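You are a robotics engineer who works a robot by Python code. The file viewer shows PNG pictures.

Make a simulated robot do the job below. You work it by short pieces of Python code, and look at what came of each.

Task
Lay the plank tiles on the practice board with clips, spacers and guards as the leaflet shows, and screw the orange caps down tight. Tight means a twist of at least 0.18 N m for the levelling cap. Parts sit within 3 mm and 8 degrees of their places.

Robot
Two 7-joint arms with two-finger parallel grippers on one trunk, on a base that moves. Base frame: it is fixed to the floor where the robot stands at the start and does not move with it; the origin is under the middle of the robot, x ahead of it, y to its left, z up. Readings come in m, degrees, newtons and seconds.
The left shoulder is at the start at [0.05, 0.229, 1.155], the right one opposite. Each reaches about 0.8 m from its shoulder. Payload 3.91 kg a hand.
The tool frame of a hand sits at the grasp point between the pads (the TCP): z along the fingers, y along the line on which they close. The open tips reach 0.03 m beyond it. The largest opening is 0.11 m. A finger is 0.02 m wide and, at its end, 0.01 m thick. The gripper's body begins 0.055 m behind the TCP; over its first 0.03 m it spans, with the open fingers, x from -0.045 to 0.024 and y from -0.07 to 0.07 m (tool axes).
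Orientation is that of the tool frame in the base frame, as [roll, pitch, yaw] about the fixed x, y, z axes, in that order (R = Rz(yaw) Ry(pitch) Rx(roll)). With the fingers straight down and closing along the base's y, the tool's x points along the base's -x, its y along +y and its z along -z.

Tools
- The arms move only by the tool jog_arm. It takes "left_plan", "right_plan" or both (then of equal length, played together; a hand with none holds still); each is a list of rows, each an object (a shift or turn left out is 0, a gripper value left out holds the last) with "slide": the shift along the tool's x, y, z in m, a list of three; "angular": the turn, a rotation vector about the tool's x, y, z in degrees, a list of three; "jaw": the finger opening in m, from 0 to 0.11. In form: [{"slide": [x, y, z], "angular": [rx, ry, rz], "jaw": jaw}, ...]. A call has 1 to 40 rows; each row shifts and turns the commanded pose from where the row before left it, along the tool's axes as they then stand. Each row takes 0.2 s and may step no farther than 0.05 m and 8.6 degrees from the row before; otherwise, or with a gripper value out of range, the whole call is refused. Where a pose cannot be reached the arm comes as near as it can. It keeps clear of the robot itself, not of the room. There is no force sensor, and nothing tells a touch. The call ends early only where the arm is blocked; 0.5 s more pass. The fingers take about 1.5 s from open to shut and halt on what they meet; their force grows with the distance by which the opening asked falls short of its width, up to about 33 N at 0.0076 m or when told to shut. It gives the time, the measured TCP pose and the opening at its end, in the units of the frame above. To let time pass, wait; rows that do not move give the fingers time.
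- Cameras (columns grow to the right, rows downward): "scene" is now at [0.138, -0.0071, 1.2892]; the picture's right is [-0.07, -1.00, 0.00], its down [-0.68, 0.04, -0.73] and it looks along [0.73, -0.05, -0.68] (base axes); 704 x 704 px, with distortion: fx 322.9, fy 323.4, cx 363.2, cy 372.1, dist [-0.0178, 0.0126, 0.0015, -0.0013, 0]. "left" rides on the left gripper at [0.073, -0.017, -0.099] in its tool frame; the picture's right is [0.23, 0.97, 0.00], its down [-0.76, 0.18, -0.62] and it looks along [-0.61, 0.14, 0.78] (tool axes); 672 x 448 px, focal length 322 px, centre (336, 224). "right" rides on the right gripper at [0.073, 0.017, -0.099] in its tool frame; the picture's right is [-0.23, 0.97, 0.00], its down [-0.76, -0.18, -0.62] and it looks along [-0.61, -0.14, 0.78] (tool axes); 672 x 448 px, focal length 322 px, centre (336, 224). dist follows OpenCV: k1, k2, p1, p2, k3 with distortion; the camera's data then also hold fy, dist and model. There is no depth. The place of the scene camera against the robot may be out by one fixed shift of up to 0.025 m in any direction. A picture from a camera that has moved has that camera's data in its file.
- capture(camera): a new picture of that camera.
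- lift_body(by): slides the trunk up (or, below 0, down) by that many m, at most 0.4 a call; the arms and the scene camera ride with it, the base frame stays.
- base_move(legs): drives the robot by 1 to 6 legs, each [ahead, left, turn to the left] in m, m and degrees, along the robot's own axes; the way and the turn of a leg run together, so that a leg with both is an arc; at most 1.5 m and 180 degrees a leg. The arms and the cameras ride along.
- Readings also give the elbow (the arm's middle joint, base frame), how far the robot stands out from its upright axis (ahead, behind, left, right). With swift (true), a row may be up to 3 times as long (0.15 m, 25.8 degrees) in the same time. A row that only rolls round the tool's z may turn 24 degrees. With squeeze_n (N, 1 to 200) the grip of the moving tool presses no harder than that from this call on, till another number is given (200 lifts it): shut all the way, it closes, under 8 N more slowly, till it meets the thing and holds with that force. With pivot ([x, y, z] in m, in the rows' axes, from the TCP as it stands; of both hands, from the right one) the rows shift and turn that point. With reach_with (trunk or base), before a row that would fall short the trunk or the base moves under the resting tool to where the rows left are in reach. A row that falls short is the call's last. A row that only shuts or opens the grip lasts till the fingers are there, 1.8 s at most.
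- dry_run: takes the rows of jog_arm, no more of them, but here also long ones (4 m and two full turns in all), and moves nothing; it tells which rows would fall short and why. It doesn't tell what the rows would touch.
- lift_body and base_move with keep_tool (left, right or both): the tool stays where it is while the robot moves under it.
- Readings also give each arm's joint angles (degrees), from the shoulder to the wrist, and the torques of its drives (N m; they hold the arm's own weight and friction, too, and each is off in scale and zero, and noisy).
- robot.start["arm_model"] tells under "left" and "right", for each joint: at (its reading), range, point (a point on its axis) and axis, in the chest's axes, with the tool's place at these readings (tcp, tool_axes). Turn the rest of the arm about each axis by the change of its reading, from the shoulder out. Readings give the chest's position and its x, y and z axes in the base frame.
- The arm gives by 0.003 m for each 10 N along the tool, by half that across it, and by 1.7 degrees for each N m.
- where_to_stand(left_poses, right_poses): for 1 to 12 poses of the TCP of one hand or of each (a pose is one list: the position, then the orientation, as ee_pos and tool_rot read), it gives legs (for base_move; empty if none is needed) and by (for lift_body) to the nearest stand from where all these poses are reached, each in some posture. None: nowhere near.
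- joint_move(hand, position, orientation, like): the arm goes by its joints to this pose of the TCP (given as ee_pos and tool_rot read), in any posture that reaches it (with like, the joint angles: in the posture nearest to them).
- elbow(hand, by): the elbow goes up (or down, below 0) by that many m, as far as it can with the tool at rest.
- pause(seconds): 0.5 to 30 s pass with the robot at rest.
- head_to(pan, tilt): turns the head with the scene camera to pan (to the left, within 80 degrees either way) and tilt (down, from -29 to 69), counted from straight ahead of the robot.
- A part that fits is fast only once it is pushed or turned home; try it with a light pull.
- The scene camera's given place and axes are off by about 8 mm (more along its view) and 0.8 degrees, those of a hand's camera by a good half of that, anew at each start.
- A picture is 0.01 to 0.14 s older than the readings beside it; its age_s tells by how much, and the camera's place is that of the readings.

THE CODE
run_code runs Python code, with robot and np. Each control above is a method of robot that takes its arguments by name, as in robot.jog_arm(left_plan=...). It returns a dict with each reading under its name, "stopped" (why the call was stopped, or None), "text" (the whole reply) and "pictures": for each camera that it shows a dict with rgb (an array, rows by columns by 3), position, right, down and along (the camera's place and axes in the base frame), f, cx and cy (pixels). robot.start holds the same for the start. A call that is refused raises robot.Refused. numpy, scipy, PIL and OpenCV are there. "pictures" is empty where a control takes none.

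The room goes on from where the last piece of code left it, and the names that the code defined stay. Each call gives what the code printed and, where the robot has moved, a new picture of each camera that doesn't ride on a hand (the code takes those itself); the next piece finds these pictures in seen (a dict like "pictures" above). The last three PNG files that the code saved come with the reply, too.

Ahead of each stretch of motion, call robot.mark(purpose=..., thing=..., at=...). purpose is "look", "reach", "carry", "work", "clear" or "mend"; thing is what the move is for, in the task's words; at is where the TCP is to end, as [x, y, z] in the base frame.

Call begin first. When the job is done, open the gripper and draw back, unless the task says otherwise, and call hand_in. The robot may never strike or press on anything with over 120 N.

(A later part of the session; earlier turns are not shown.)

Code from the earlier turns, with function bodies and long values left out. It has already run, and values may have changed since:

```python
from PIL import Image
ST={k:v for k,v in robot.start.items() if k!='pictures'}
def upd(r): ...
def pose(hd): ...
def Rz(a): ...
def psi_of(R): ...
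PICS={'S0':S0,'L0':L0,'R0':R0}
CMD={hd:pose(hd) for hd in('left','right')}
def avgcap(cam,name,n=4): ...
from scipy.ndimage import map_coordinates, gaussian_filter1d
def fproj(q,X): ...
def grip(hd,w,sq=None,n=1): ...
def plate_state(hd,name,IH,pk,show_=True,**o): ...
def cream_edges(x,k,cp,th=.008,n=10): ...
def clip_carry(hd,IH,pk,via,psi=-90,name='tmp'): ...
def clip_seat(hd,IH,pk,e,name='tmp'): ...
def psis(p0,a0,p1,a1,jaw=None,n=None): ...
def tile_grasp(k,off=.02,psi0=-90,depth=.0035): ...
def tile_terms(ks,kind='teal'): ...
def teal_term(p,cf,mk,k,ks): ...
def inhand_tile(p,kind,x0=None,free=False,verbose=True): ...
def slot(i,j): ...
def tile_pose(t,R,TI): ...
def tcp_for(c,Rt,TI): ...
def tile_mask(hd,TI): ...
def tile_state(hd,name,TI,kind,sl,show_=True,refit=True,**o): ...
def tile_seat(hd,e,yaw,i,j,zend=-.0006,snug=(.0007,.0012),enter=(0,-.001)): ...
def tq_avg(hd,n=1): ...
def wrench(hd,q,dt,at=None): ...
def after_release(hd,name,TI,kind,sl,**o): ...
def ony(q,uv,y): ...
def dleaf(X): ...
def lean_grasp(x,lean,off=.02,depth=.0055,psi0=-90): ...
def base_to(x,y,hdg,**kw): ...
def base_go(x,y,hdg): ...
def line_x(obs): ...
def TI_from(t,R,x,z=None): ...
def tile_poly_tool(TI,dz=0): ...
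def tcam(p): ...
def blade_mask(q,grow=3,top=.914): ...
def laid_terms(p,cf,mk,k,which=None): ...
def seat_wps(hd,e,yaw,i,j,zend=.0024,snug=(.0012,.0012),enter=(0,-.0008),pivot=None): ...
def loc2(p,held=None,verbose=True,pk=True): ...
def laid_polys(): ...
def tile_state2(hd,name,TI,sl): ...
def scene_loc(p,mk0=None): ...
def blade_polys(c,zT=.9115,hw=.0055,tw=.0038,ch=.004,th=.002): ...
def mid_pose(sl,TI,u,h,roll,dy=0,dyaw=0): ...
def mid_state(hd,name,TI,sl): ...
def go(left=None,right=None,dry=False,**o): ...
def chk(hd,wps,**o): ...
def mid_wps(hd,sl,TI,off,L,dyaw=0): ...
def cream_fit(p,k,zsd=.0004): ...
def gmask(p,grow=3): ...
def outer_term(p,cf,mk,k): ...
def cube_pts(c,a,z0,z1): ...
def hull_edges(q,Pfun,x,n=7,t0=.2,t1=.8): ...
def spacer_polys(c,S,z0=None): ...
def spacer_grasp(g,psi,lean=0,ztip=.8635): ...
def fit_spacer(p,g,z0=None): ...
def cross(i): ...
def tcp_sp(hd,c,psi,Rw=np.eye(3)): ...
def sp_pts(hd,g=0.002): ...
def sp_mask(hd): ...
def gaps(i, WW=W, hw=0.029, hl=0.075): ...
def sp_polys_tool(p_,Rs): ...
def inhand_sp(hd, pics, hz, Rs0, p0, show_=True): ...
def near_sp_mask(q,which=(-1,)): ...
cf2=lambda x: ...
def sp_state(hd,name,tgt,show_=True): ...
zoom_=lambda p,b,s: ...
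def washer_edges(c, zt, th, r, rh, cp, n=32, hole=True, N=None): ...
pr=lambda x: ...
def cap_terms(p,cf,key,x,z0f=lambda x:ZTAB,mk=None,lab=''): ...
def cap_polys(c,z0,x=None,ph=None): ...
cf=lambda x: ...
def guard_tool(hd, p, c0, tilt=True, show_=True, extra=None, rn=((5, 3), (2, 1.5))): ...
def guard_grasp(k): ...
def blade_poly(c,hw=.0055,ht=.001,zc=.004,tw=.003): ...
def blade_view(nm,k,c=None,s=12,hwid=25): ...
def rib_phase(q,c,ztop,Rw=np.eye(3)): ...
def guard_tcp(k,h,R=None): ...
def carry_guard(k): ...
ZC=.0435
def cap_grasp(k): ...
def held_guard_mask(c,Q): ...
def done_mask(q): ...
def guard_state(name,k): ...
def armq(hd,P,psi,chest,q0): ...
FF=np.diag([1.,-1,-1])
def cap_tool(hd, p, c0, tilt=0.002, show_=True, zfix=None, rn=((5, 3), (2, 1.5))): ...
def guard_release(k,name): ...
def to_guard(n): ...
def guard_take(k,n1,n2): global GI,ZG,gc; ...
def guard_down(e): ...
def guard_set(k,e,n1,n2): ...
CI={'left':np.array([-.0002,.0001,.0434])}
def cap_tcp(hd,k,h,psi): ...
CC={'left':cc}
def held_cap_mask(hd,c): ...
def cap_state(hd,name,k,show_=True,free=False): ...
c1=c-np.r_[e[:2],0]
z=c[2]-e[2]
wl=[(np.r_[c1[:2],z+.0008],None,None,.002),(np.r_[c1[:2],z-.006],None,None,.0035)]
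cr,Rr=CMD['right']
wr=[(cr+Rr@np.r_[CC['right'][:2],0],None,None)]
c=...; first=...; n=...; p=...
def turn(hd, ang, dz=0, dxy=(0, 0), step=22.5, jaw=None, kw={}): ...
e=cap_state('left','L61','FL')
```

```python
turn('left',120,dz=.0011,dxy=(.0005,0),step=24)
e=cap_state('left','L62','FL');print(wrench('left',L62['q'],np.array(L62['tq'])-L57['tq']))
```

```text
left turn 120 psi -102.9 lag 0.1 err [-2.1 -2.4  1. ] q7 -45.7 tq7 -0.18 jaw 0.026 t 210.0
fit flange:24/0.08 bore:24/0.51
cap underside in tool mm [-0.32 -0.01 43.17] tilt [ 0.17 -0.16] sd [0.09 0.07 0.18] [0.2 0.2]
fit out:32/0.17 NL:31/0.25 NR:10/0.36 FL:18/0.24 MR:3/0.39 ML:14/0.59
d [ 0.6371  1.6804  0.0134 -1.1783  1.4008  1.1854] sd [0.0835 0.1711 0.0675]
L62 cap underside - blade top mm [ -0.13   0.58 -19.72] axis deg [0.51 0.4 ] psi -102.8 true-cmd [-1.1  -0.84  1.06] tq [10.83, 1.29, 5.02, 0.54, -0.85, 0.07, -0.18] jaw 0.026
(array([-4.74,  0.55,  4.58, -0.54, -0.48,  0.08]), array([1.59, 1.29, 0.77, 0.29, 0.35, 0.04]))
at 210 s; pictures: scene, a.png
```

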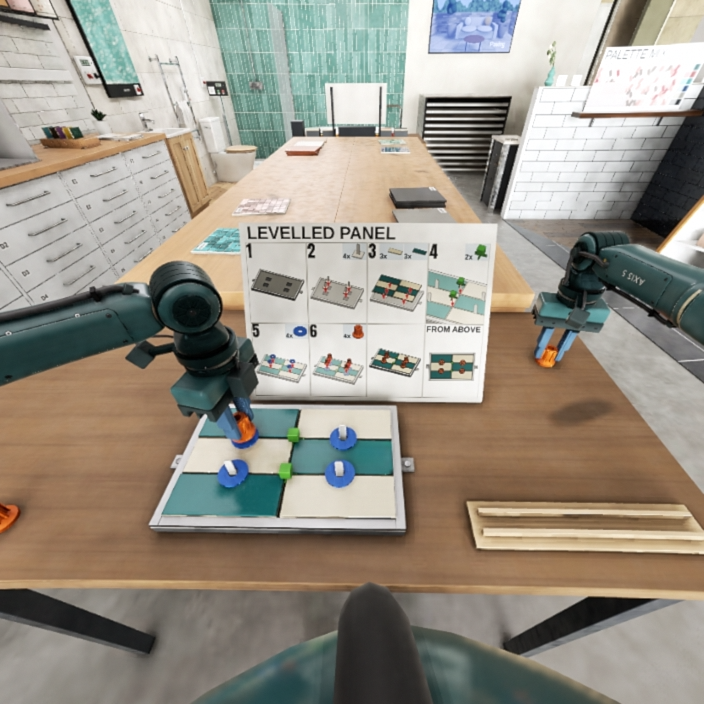

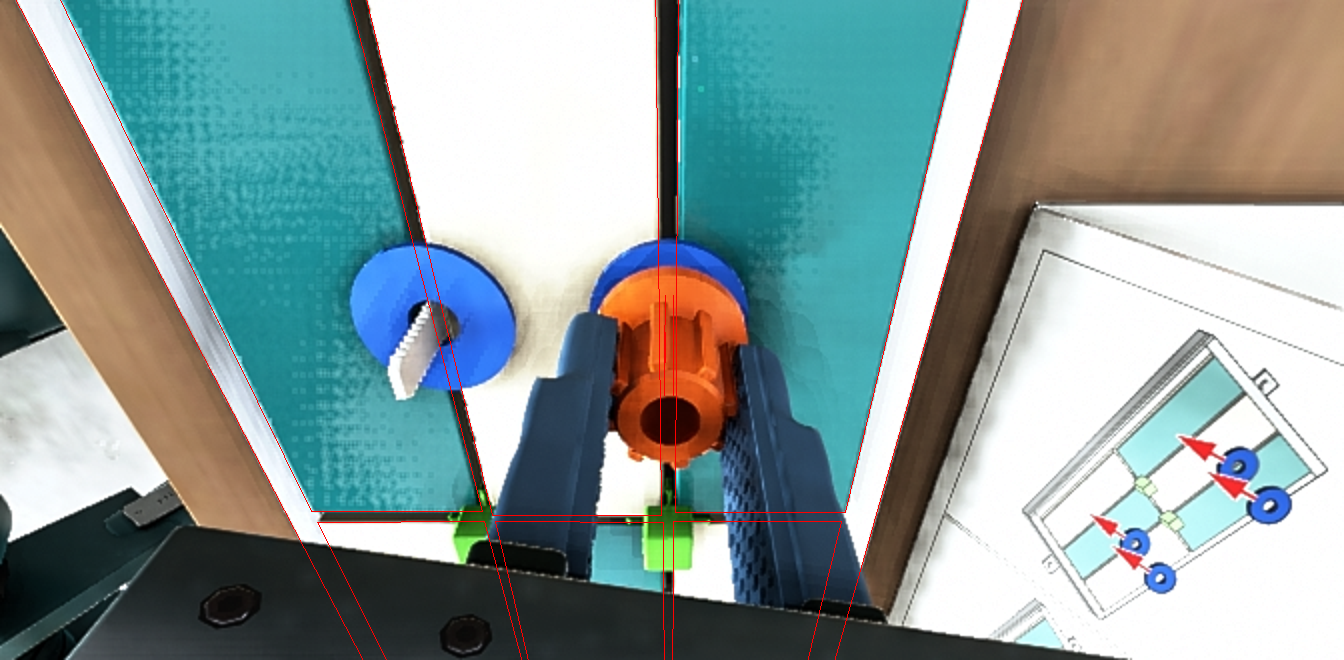

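```python
turn('left',120,dz=.0011,dxy=(-.0005,0),step=24)
e=cap_state('left','L63','FL');print(wrench('left',L63['q'],np.array(L63['tq'])-L57['tq']))
```

```text
left turn 120 psi 137.1 lag 0.1 err [-2.6 -0.5  1.7] q7 -165.3 tq7 -0.19 jaw 0.026 t 211.4
fit flange:24/0.21 bore:24/0.51
cap underside in tool mm [-0.35 -0.   43.21] tilt [ 0.2  -0.19] sd [0.09 0.08 0.18] [0.2 0.2]
fit out:43/0.22 NL:22/0.26 NR:11/0.53 FL:35/0.24 FR:8/0.34 MR:14/0.30 ML:19/0.62
d [ 1.842  -0.5804 -0.4203  1.9804 -0.1107  3.9269] sd [0.0513 0.0842 0.0513]
L63 cap underside - blade top mm [  0.18   0.37 -20.65] axis deg [ 0.24 -0.19] psi 137.3 true-cmd [-0.16 -1.74  1.27] tq [10.04, 1.03, 4.98, 1.35, -0.22, 0.34, -0.19] jaw 0.026
(array([-1.74,  0.76,  4.91, -0.02, -0.21,  0.08]), array([1.58, 1.29, 0.78, 0.29, 0.35, 0.04]))
at 211 s; pictures: scene, a.png
```

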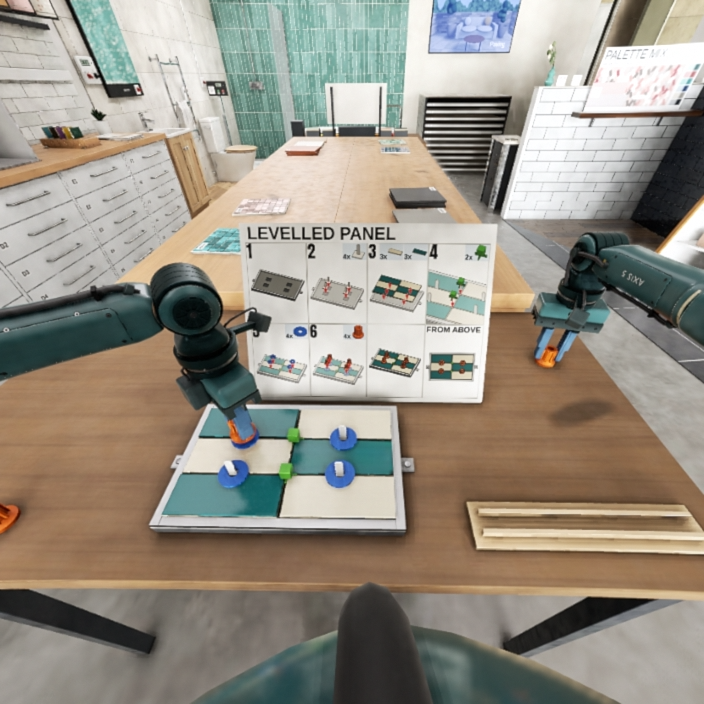

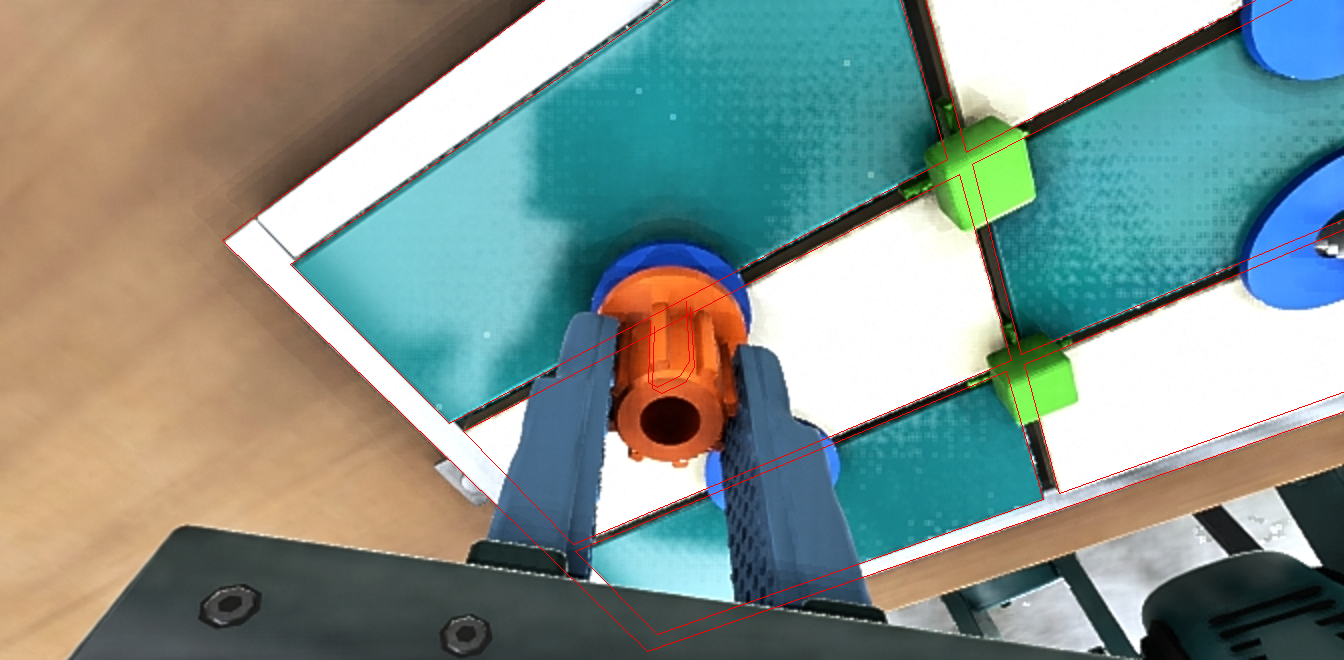

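```python
robot.mark(purpose='work',thing='orange cap',at=[float(v) for v in CMD['left'][0]])
grip('left',.038)
turn('left',-330,dz=-.002,step=24)
e=cap_state('left','L64','FL',free=True);print(wrench('left',L64['q'],np.array(L64['tq'])-L57['tq']))
cc2,Q=cap_tool('left',L64,CC['left'],tilt=.01)
```

```text
left jaw 0.0384 t 212.0
left turn -330 psi 107.1 lag 0.1 err [-1.  -1.4 -0.1] q7 163.9 tq7 -0.12 jaw 0.0384 t 215.3
fit flange:33/0.23 bore:24/0.49
cap underside in tool mm [ 0.22  0.67 42.81] tilt [-0.24 -0.13] sd [0.14 0.07 0.36] [0.2 0.2]
fit out:50/0.19 NL:27/0.35 NR:11/1.48 FL:22/0.43 MR:9/0.30 ML:19/0.80
d [ 0.3476 -1.0334 -0.2537  2.6327 -1.446   0.8586] sd [0.0636 0.0808 0.0629]
L64 cap underside - blade top mm [ -0.18  -0.1  -20.34] axis deg [ 0.1  -0.22] psi 107.2 true-cmd [-0.51 -1.75 -0.81] tq [11.77, 0.81, 6.33, 1.69, -0.06, 0.06, -0.12] jaw 0.0384
(array([-1.07,  1.42, -0.5 , -0.31, -0.34,  0.01]), array([1.59, 1.3 , 0.78, 0.29, 0.35, 0.04]))
fit flange:33/0.23 bore:24/0.49
cap underside in tool mm [ 0.22  0.67 42.81] tilt [-0.24 -0.13] sd [0.14 0.07 0.36] [0.2 0.2]
at 215 s; pictures: scene, a.png
```

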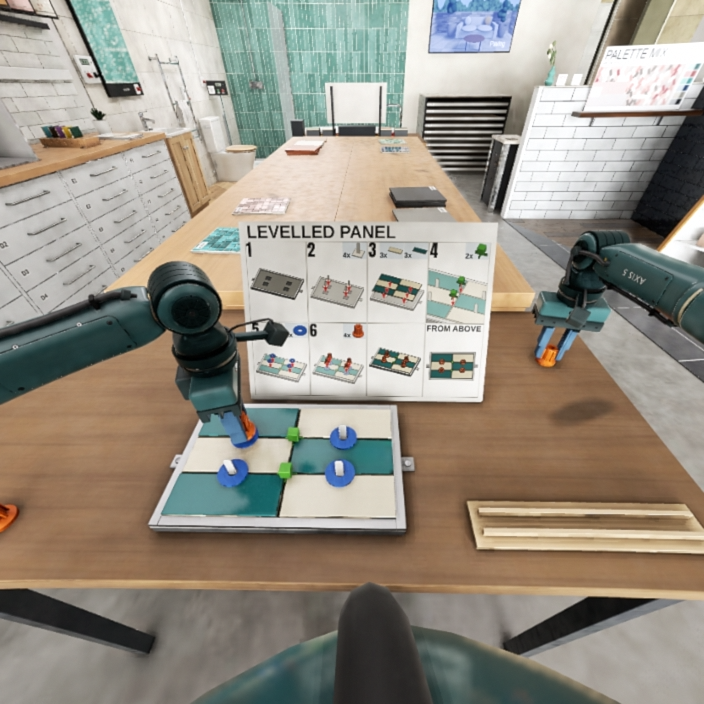

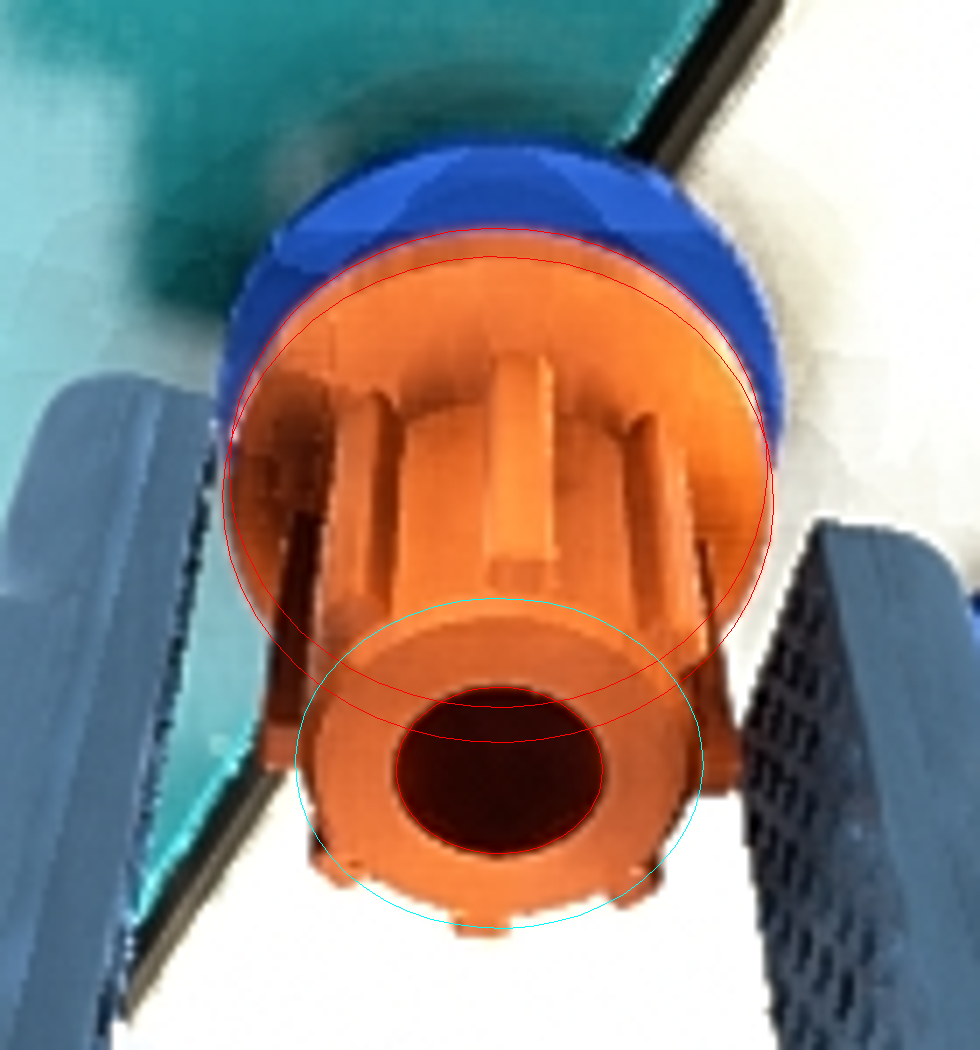

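```python
def rib_tool(hd,p,c):
    q=tcam(p);I=q['rgb'].astype(np.float32);F=I[...,0]+I[...,1]-1.2*I[...,2];a=np.arange(-70,70,1.);v=0
    # ribs on the camera's side, half-way up the body
    o=[]
    for ph in np.arange(0,45,.5):
        s_=0
        for k in(-2,-1,0,1):
            an=np.radians(ph+45*k);u=np.array([np.cos(an),np.sin(an),0]);t_=np.array([-np.sin(an),np.cos(an),0])
            if abs(ph+45*k)>62: continue
            for sg in(1,-1):
                P=np.array([(u*.0143+t_*(sg*.0015+d))+[0,0,z] for z in np.linspace(.012,.03,8) for d in(-.0003,.0003)]);uv=fproj(q,c+P@FF.T);f=map_coordinates(F,[uv[:,1],uv[:,0]],order=1);s_+=abs(np.mean(f[::2]-f[1::2]))
        o.append(s_)
    return np.arange(0,45,.5)[np.argmax(o)]
grip('left',0.0,20)
p=avgcap('left','L65',2);c2,Q=cap_tool('left',p,cc2,tilt=.01)
print(rib_tool('left',L63,CC['left']),rib_tool('left',L64,cc2),rib_tool('left',L65,c2),ST['left_joint torques'])
```

```text
left jaw 0.0278 t 216.2
fit flange:24/0.12 bore:24/0.20
cap underside in tool mm [ 0.45  0.17 41.73] tilt [-0.54 -0.86] sd [0.15 0.09 0.41] [0.2 0.3]
23.0 7.0 10.0 [11.26, 1.11, 6.37, 1.74, -0.19, 0.11, -0.15]
at 216 s; pictures: scene, a.png
```

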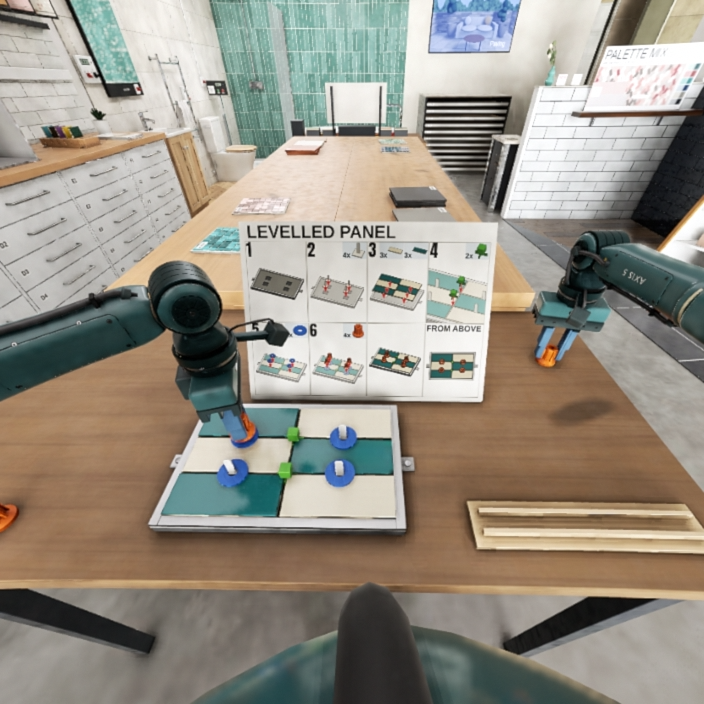

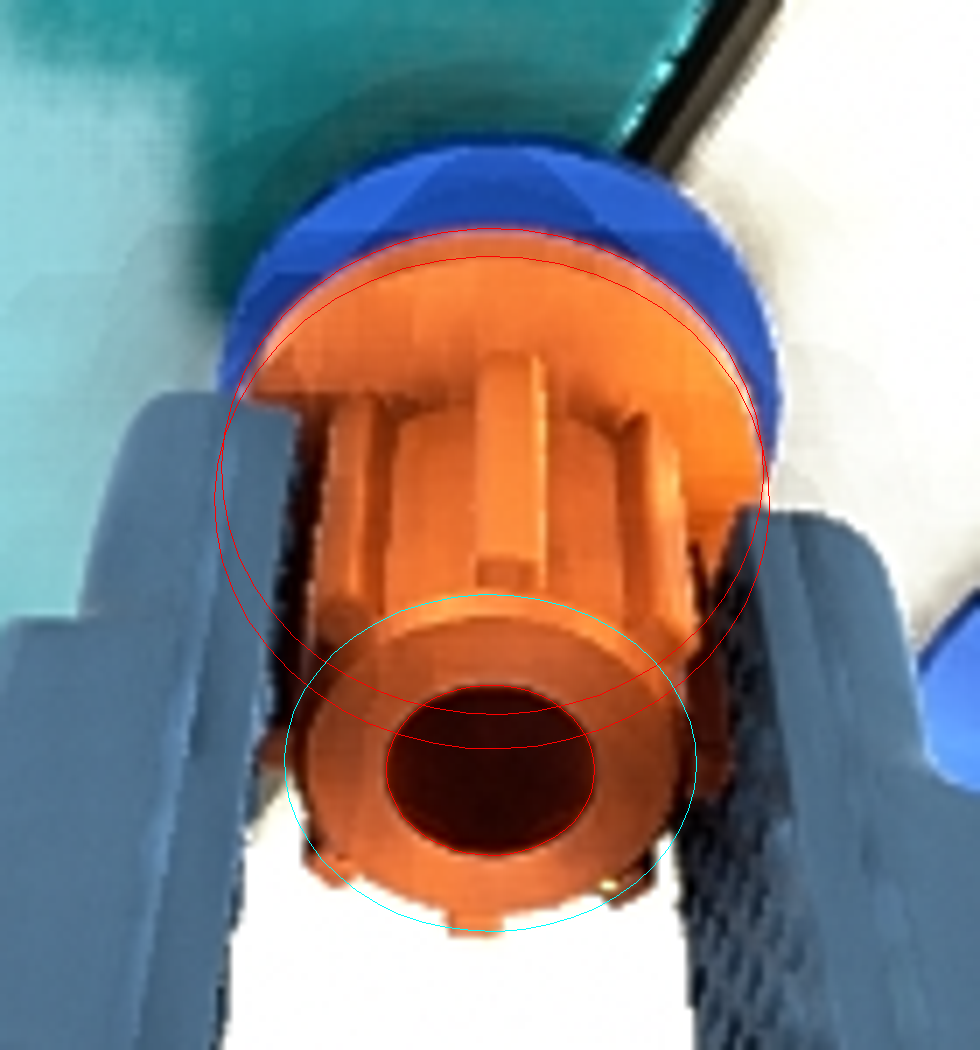

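```python
CI['left'][2]=.0428
turn('left',330,dz=.0029,step=24)
e=cap_state('left','L66','FL');print(wrench('left',L66['q'],np.array(L66['tq'])-L57['tq']),rib_tool('left',L66,CC['left']))
```

```text
left turn 330 psi 136.9 lag -0.1 err [-2.  -1.1 -0.6] q7 -165.4 tq7 -0.17 jaw 0.0278 t 219.5
fit flange:24/0.23 bore:24/0.42
cap underside in tool mm [ 0.09  0.18 42.66] tilt [-0.26 -0.42] sd [0.09 0.08 0.18] [0.2 0.2]
fit out:42/0.20 NL:22/0.35 NR:12/0.74 FL:35/0.27 FR:8/0.30 MR:14/0.39 ML:19/0.74
d [ 1.1662 -0.5509  0.2976  1.6773 -0.6936  2.2083] sd [0.0495 0.0824 0.0505]
L66 cap underside - blade top mm [  0.14   0.26 -22.8 ] axis deg [ 0.65 -0.17] psi 137.0 true-cmd [-0.47 -1.54 -0.54] tq [11.41, 1.48, 6.83, 0.82, -0.24, 0.15, -0.17] jaw 0.0278
(array([-3.59, -0.31, -0.31,  0.05, -0.7 ,  0.06]), array([1.58, 1.3 , 0.78, 0.29, 0.35, 0.04])) 9.0
at 219 s; pictures: scene, a.png
```

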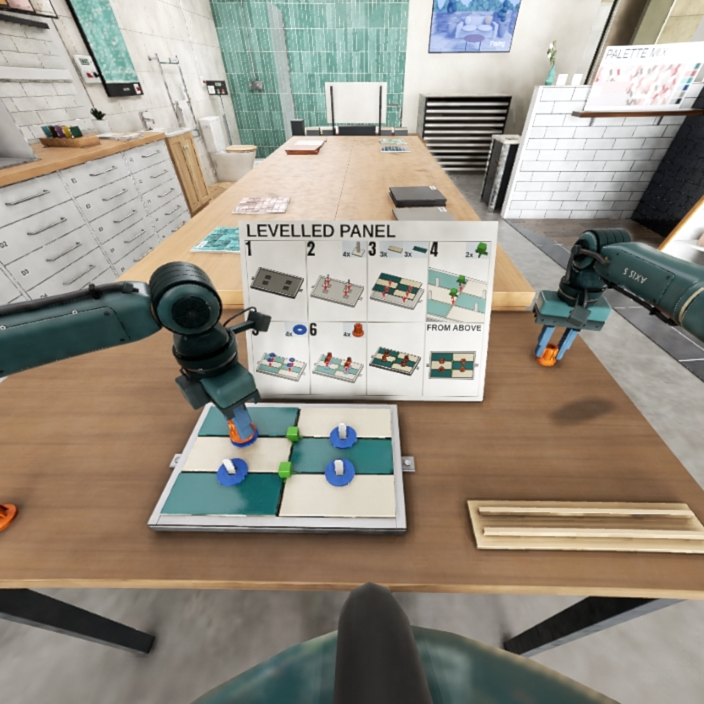

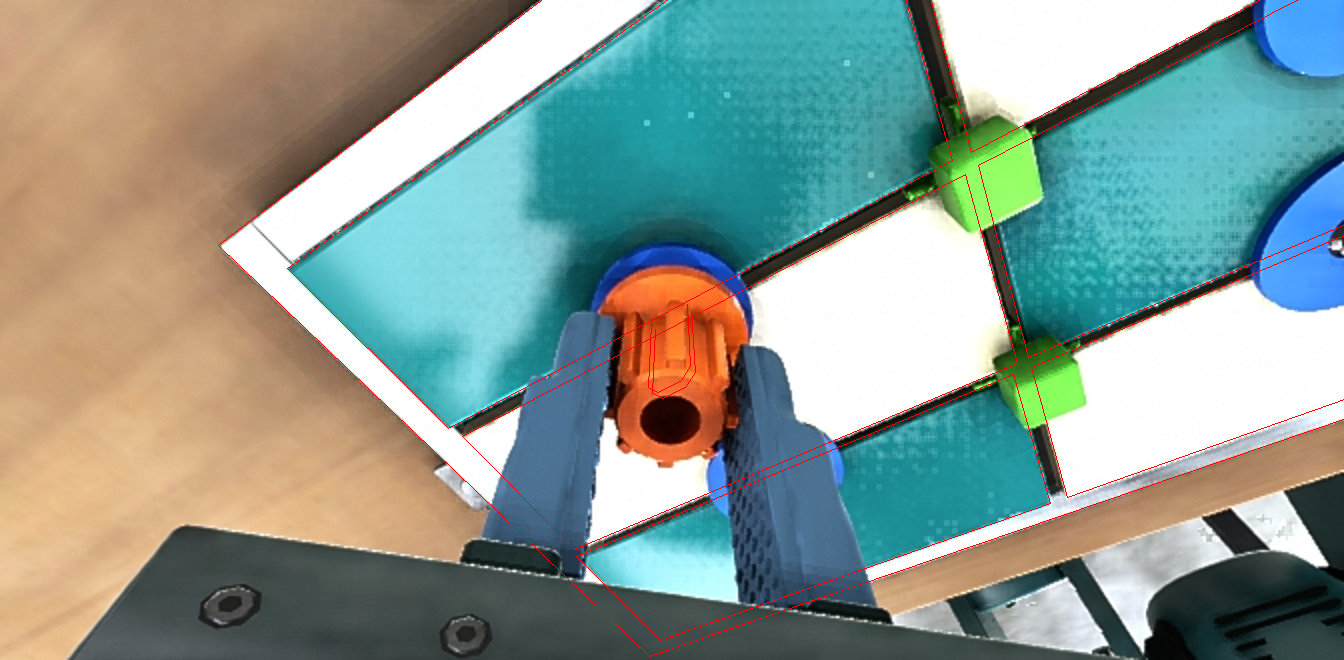

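```python
NP={'left':67,'right':72}
def nm(hd):
    NP[hd]+=1;return hd[0].upper()+str(NP[hd]-1)
TQ0={'left':np.array(L57['tq'])}
def rewind(hd,k,ang,dz=0,dxy=(0,0)):
    robot.mark(purpose='work',thing='orange cap',at=[float(v) for v in CMD[hd][0]])
    grip(hd,.037);turn(hd,-ang,dz=dz,dxy=dxy,step=24)
    n_=nm(hd);e=cap_state(hd,n_,k,free=True);p=PICS[n_];c,Q=cap_tool(hd,p,CC[hd],tilt=.005,show_=False);print('rib',rib_tool(hd,p,c))
    assert np.hypot(*c[:2])<.002
    CI[hd][2]=c[2];return e,c
def stroke(hd,k,ang,sq=20,lead=.0031,close=True,dxy=(0,0),extra=0):
    if close: grip(hd,0.0,sq)
    turn(hd,ang,dz=lead*ang/360+extra,dxy=dxy,step=24);n_=nm(hd);e=cap_state(hd,n_,k);p=PICS[n_]
    print('   wrench',wrench(hd,p['q'],np.array(p['tq'])-TQ0[hd])[0],'rib',rib_tool(hd,p,CC[hd]));return e
e,c=rewind('left','FL',333)
e=stroke('left','FL',336)
```

```text
left jaw 0.0367 t 220.0
left turn -333 psi 110.2 lag 0.2 err [-0.6 -0.6  0.3] q7 166.9 tq7 -0.18 jaw 0.0367 t 223.3
fit flange:27/0.09 bore:24/0.27
cap underside in tool mm [ 0.43  0.7  42.54] tilt [-0.12 -0.62] sd [0.15 0.08 0.39] [0.2 0.3]
fit out:48/0.18 NL:30/0.29 NR:12/1.37 FL:22/0.71 MR:10/0.47 ML:19/0.60
d [ 0.8749 -1.1969 -0.766   1.8435 -0.3259  1.2273] sd [0.0616 0.0784 0.0591]
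L67 cap underside - blade top mm [ -0.04  -0.33 -22.27] axis deg [ 0.38 -0.67] psi 110.3 true-cmd [-0.28 -1.72 -0.12] tq [11.21, 1.43, 6.49, 1.57, -0.07, 0.11, -0.18] jaw 0.0367
fit flange:27/0.09 bore:24/0.37
cap underside in tool mm [ 0.32  0.74 42.94] tilt [-0.07 -0.31] sd [0.13 0.07 0.33] [0.1 0.2]
rib 3.0
left jaw 0.028 t 224.0
left turn 336 psi 134.1 lag 0.1 err [-0.9  0.6  0. ] q7 -168.4 tq7 -0.17 jaw 0.028 t 227.3
fit flange:24/0.16 bore:24/0.34
cap underside in tool mm [ 0.14  0.09 42.82] tilt [-0.22 -0.48] sd [0.09 0.08 0.18] [0.2 0.2]
fit out:42/0.19 NL:24/0.24 NR:12/0.74 FL:33/0.25 FR:6/0.35 MR:14/0.43 ML:20/0.69
d [ 1.4767 -1.2908 -0.1351 -0.1233  0.7299  2.2351] sd [0.05   0.079  0.0502]
L68 cap underside - blade top mm [  0.56   0.49 -25.54] axis deg [ 0.69 -0.28] psi 134.2 true-cmd [-0.11 -1.35 -0.21] tq [11.02, 0.76, 5.45, 1.28, -0.37, 0.12, -0.17] jaw 0.028
   wrench [-2.63  1.52  2.87 -0.45 -0.39  0.06] rib 36.0
at 227 s; pictures: scene, a.png
```

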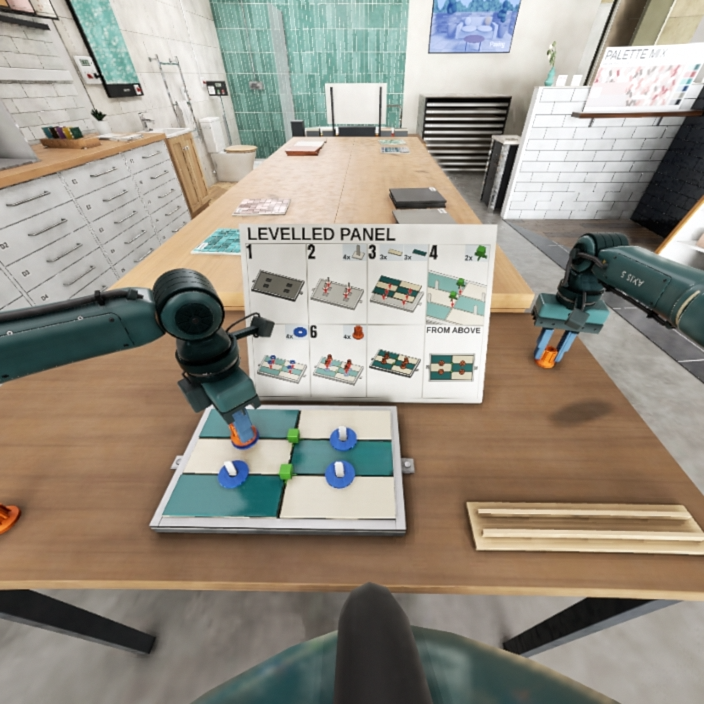

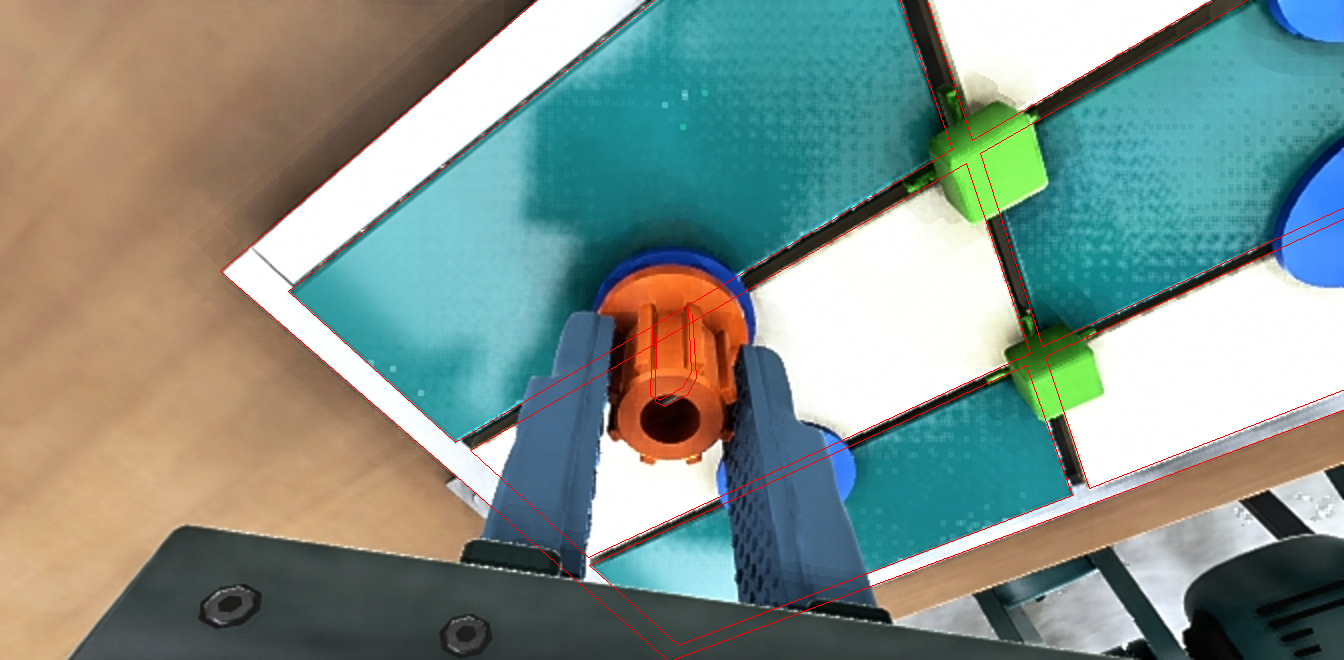

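```python
e,c=rewind('left','FL',328,dxy=(-.0004,0))
e=stroke('left','FL',328,lead=.0029)
```

```text
left jaw 0.0366 t 227.8
left turn -328 psi 102.2 lag 0.2 err [-1.1 -1.8 -0.1] q7 158.9 tq7 -0.15 jaw 0.0366 t 231.0
fit flange:25/0.13 bore:24/0.17
cap underside in tool mm [-0.05  0.37 41.49] tilt [-0.17 -0.71] sd [0.15 0.09 0.4 ] [0.2 0.3]
fit out:48/0.23 NL:25/0.24 NR:10/1.68 FL:25/0.38 MR:8/0.40 ML:17/0.62
d [ 0.7515 -0.664  -0.5336  2.0486 -0.8624  1.8578] sd [0.0588 0.0694 0.0606]
L69 cap underside - blade top mm [  0.16  -0.24 -24.82] axis deg [ 0.39 -0.72] psi 102.3 true-cmd [ 0.2  -2.2  -0.83] tq [11.12, 0.72, 6.25, 1.85, -0.21, 0.16, -0.15] jaw 0.0366
fit flange:27/0.11 bore:24/0.32
cap underside in tool mm [-0.2   0.4  41.97] tilt [-0.08 -0.35] sd [0.14 0.07 0.33] [0.1 0.2]
rib 7.0
left jaw 0.026 t 232.0
left turn 328 psi 133.8 lag -0.2 err [-1.1 -0.7 -1.2] q7 -168.4 tq7 -0.18 jaw 0.026 t 235.3
fit flange:23/0.15 bore:23/0.26
cap underside in tool mm [-0.53  0.01 41.91] tilt [-0.03 -0.75] sd [0.09 0.08 0.18] [0.2 0.2]
fit out:42/0.16 NL:23/0.34 NR:12/0.82 FL:34/0.26 FR:6/0.49 MR:14/0.40 ML:20/0.60
d [ 1.1235 -0.3292  0.2185  1.6155  0.3354  4.1982] sd [0.047  0.0763 0.0492]
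L70 cap underside - blade top mm [  0.14   0.18 -27.9 ] axis deg [ 0.75 -0.43] psi 134.1 true-cmd [ 0.29 -2.06 -0.85] tq [11.96, 1.01, 6.63, 1.5, -0.25, 0.07, -0.18] jaw 0.026
   wrench [-1.66  0.75 -0.76 -0.26 -0.31  0.07] rib 23.5
at 235 s; pictures: scene, a.png
```

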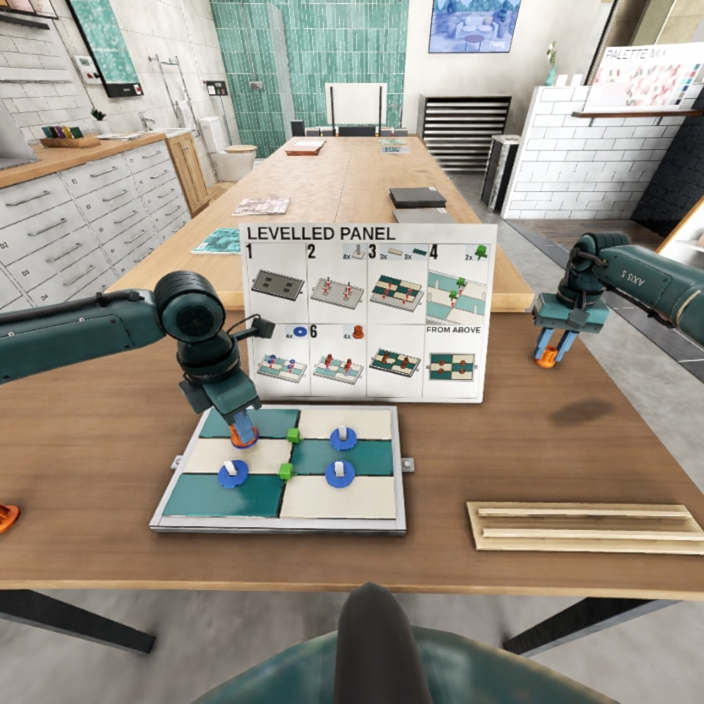

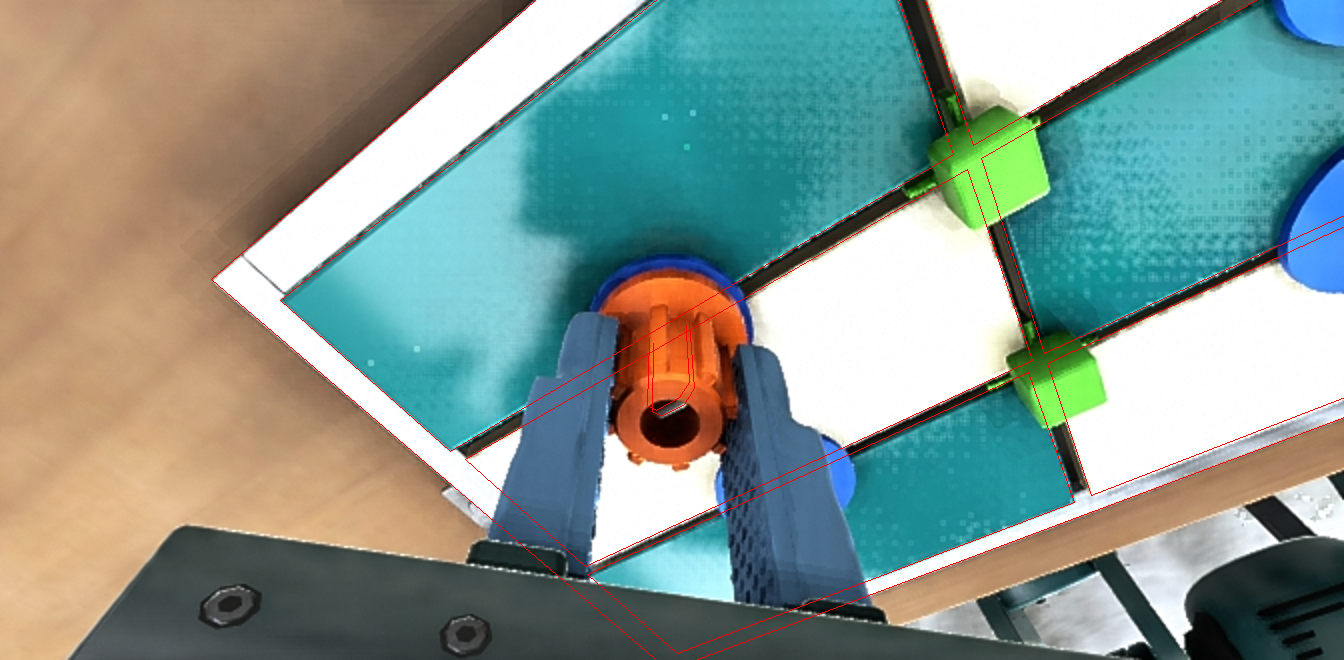

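```python
e,c=rewind('left','FL',315,dz=-.0008)
e=stroke('left','FL',200,sq=12,lead=.003)
cap_tool('left',PICS['L%d'%(NP['left']-1)],CC['left'],tilt=.01,zfix=CI['left'][2])
```

```text
left jaw 0.0371 t 235.8
left turn -315 psi 89.2 lag 0.2 err [-0.3 -1.1 -0.8] q7 145.8 tq7 -0.12 jaw 0.0371 t 239.0
fit flange:29/0.16 bore:24/0.30
cap underside in tool mm [ 0.35  0.67 43.61] tilt [ 0.04 -0.45] sd [0.14 0.08 0.38] [0.2 0.3]
fit out:48/0.24 NL:33/0.35 NR:9/1.77 FL:24/0.31 MR:1/0.56 ML:14/0.40
d [ 0.1652 -0.5799  0.5055  2.2174 -0.3268 -1.0222] sd [0.065  0.0745 0.0624]
L71 cap underside - blade top mm [ -0.35  -0.25 -28.19] axis deg [ 0.15 -0.63] psi 89.2 true-cmd [ 0.09 -1.99 -0.23] tq [11.01, 0.78, 6.54, 1.74, -0.19, 0.15, -0.12] jaw 0.0371
fit flange:30/0.16 bore:24/0.41
cap underside in tool mm [ 0.24  0.69 43.98] tilt [ 0.09 -0.2 ] sd [0.13 0.07 0.32] [0.1 0.2]
rib 35.5
left jaw 0.0267 t 240.5
left turn 200 psi -110.6 lag 0.4 err [-0.9 -1.4  0.6] q7 -53.2 tq7 -0.39 jaw 0.0283 t 242.9
fit flange:22/0.12 bore:24/0.49
cap underside in tool mm [-2.4   0.02 43.77] tilt [ 0.2  -0.23] sd [0.09 0.08 0.18] [0.2 0.2]
fit out:29/0.15 NL:34/0.27 FL:21/0.50 FR:2/0.44 MR:5/0.13 ML:16/0.71
d [ 0.4206  1.4502 -0.009  -0.7524  1.0872  0.0853] sd [0.0706 0.0764 0.0612]
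L72 cap underside - blade top mm [ -0.72   0.29 -29.74] axis deg [0.21 0.19] psi -110.6 true-cmd [-0.31  0.64  0.04] tq [10.78, 0.49, 6.41, 2.23, 0.15, 0.35, -0.39] jaw 0.0283
   wrench [ 0.11  1.28  0.6   0.08 -0.11  0.28] rib 7.5
fit flange:22/0.12 bore:24/0.49
cap underside in tool mm [-2.4   0.02 43.77] tilt [ 0.2  -0.23] sd [0.09 0.08 0.18] [0.2 0.2]
at 243 s; pictures: scene, a.png
```

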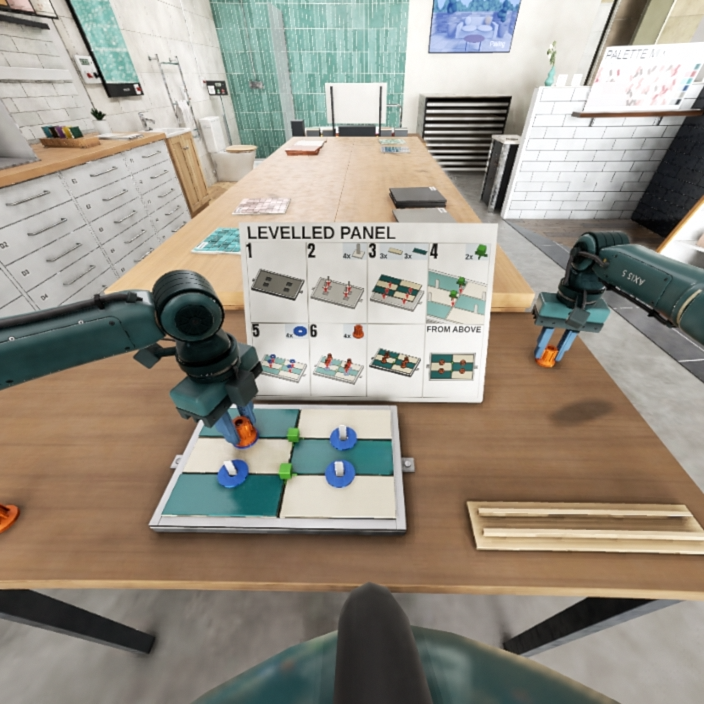

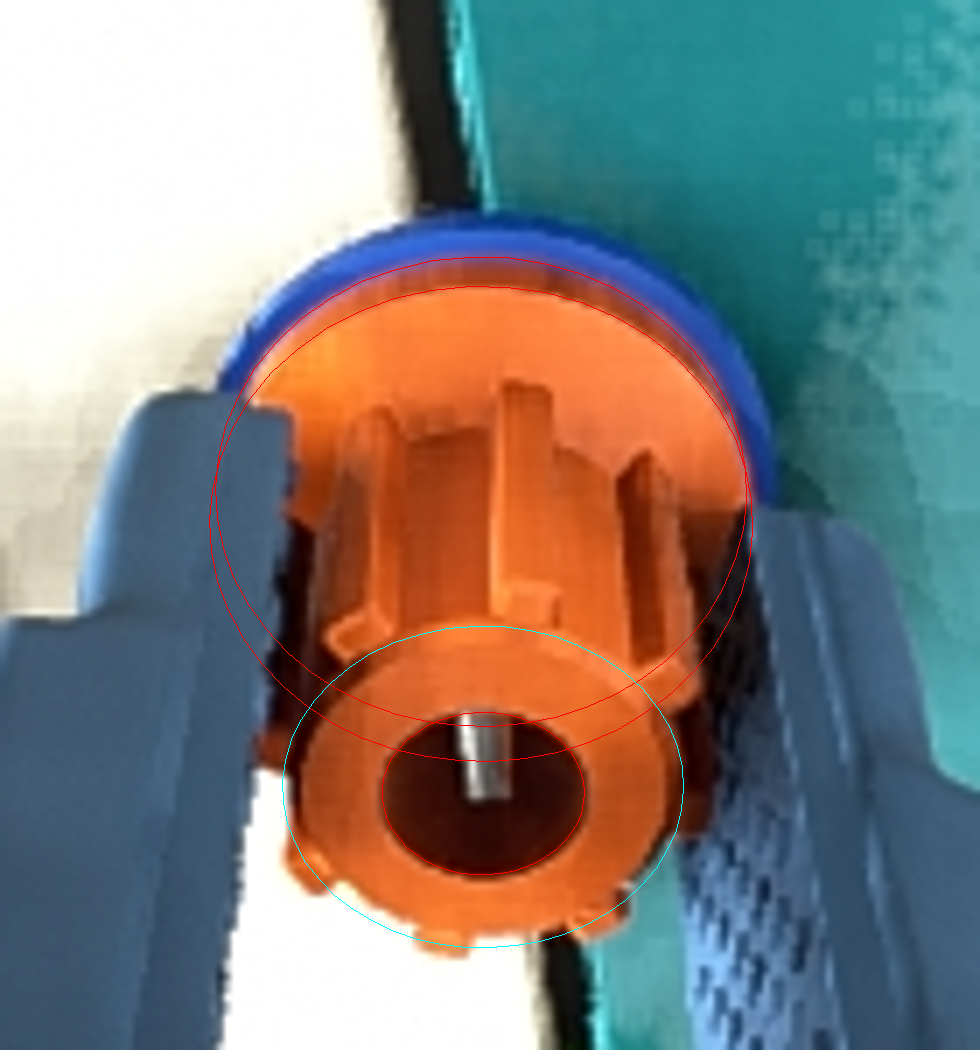

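```python
r=robot.capture(camera='scene');print(r.keys());print(r['text'][:1500])
Image.fromarray(r['pictures']['scene']['rgb']).crop((190,380,310,490)).resize((1200,1100),Image.BICUBIC).save('a.png')
print([(k,PICS[k]['tq'][6],PICS[k]['q'][6]) for k in PICS if k[0]=='L' and 'tq' in PICS[k]][-45:])
```

```text
dict_keys(['stopped', 'text', 'taken', 'pictures'])
taken
[('L28', -0.17, 15.5), ('L29', -0.14, -67.9), ('L30', -0.1, -67.8), ('L31', -0.1, -67.9), ('L32', -0.12, -7.9), ('L33', -0.08, -7.4), ('L34', -0.08, -7.1), ('L35', -0.1, -76.7), ('L36', -0.13, -77.5), ('L37', -0.14, -77.6), ('L38', -0.12, -77.6), ('L39', -0.08, 4.8), ('L40', -0.08, 4.8), ('L41', -0.17, 4.3), ('L42', -0.14, 8.2), ('L43', -0.08, 8.3), ('L44', -0.17, 8.4), ('L45', -0.07, -79.9), ('L46', -0.12, -77.7), ('L47', -0.12, -77.6), ('L48', -0.07, 9.1), ('L49', -0.09, 9.2), ('L50', -0.14, 9.3), ('L51', -0.17, 9.1), ('L52', -0.1, 26.6), ('L53', -0.13, 26.6), ('L54', -0.1, 77.0), ('L55', -0.1, 77.0), ('L56', -0.11, 82.4), ('L57', -0.11, 164.7), ('L58', -0.1, 164.1), ('L59', -0.15, 164.0), ('L60', -0.14, 163.8), ('L61', -0.19, 74.4), ('L62', -0.18, -45.7), ('L63', -0.19, -165.3), ('L64', -0.12, 163.9), ('L65', -0.15, 163.7), ('L66', -0.17, -165.4), ('L67', -0.18, 166.9), ('L68', -0.17, -168.4), ('L69', -0.15, 158.9), ('L70', -0.18, -168.4), ('L71', -0.12, 145.8), ('L72', -0.39, -53.2)]
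at 243 s; pictures: a.png
```

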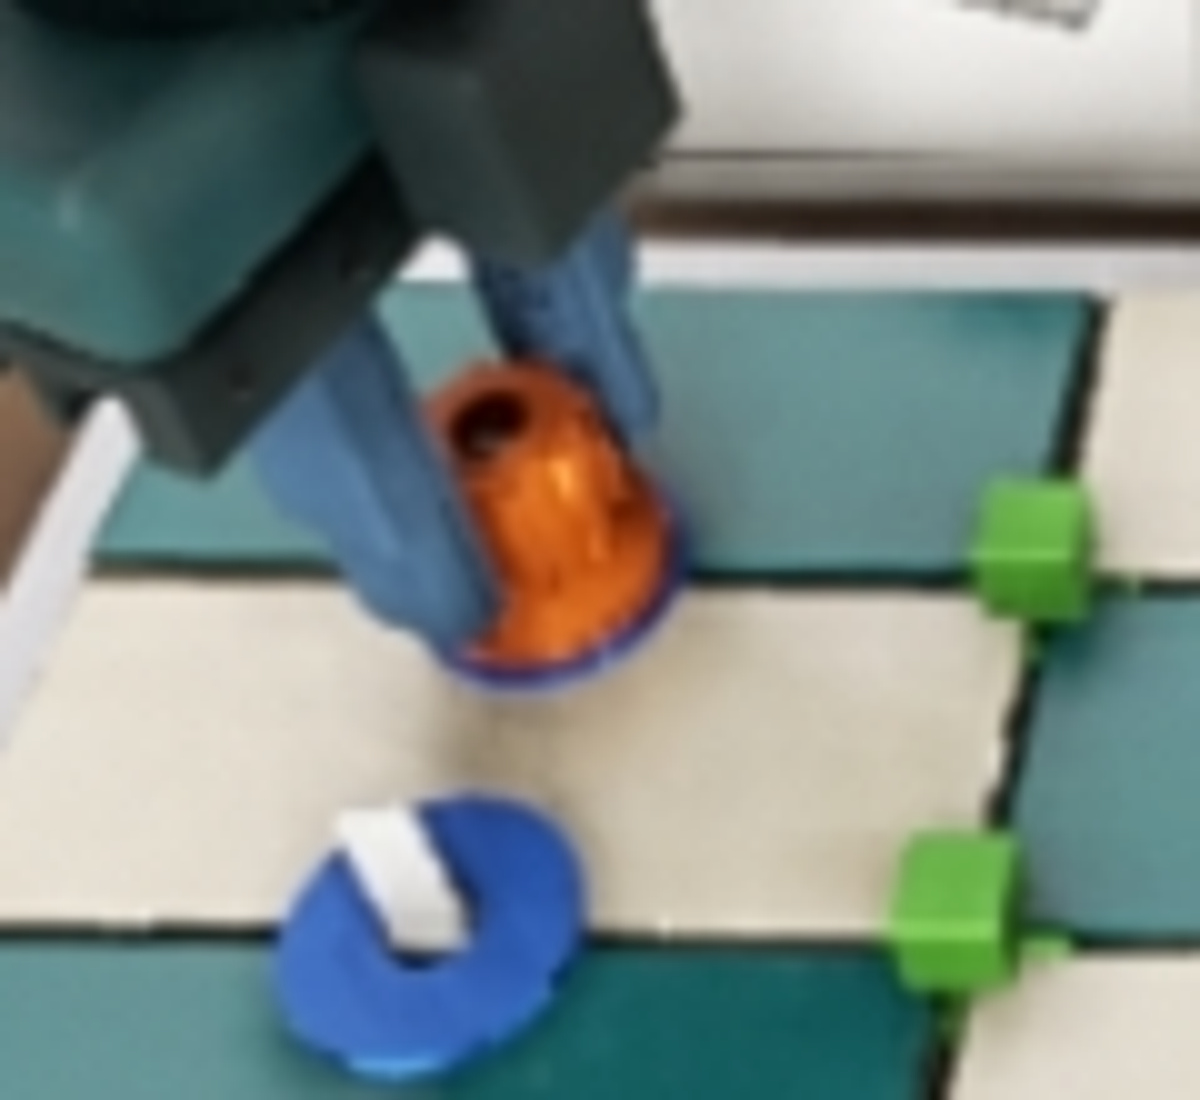

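```python
robot.mark(purpose='work',thing='orange cap',at=[float(v) for v in CMD['left'][0]])
grip('left',0.0,20);print(ST['left_joint torques'])
turn('left',5)
n_=nm('left');e=cap_state('left',n_,'FL');p=PICS[n_];c,Q=cap_tool('left',p,[-.0024,0,.0438],tilt=.01,zfix=CI['left'][2]);print(rib_tool('left',p,c),rib_tool('left',L72,c))
```

```text
left jaw 0.028 t 243.5
[11.4, 0.42, 6.02, 1.57, -0.14, -0.03, -0.07]
left turn 5 psi -115.4 lag 0.6 err [-0.6 -1.3  0.5] q7 -58.0 tq7 -0.41 jaw 0.028 t 244.1
fit flange:22/0.13 bore:24/0.55
cap underside in tool mm [-2.56  0.07 43.77] tilt [ 0.18 -0.13] sd [0.09 0.08 0.18] [0.2 0.2]
fit out:39/0.23 NL:32/0.14 FL:23/0.41 FR:4/0.31 MR:7/0.20 ML:17/0.22
d [ 0.7529  1.5001 -0.0453 -0.1097  0.0924  1.234 ] sd [0.064  0.0743 0.0595]
L73 cap underside - blade top mm [ -0.6    0.26 -29.81] axis deg [0.23 0.14] psi -115.3 true-cmd [ 0.05  0.74 -0.03] tq [11.83, 0.37, 6.07, 1.82, -0.07, 0.1, -0.41] jaw 0.028
fit flange:22/0.13 bore:24/0.55
cap underside in tool mm [-2.56  0.07 43.77] tilt [ 0.18 -0.13] sd [0.09 0.08 0.18] [0.2 0.2]
8.5 15.5
at 244 s; pictures: scene, a.png
```

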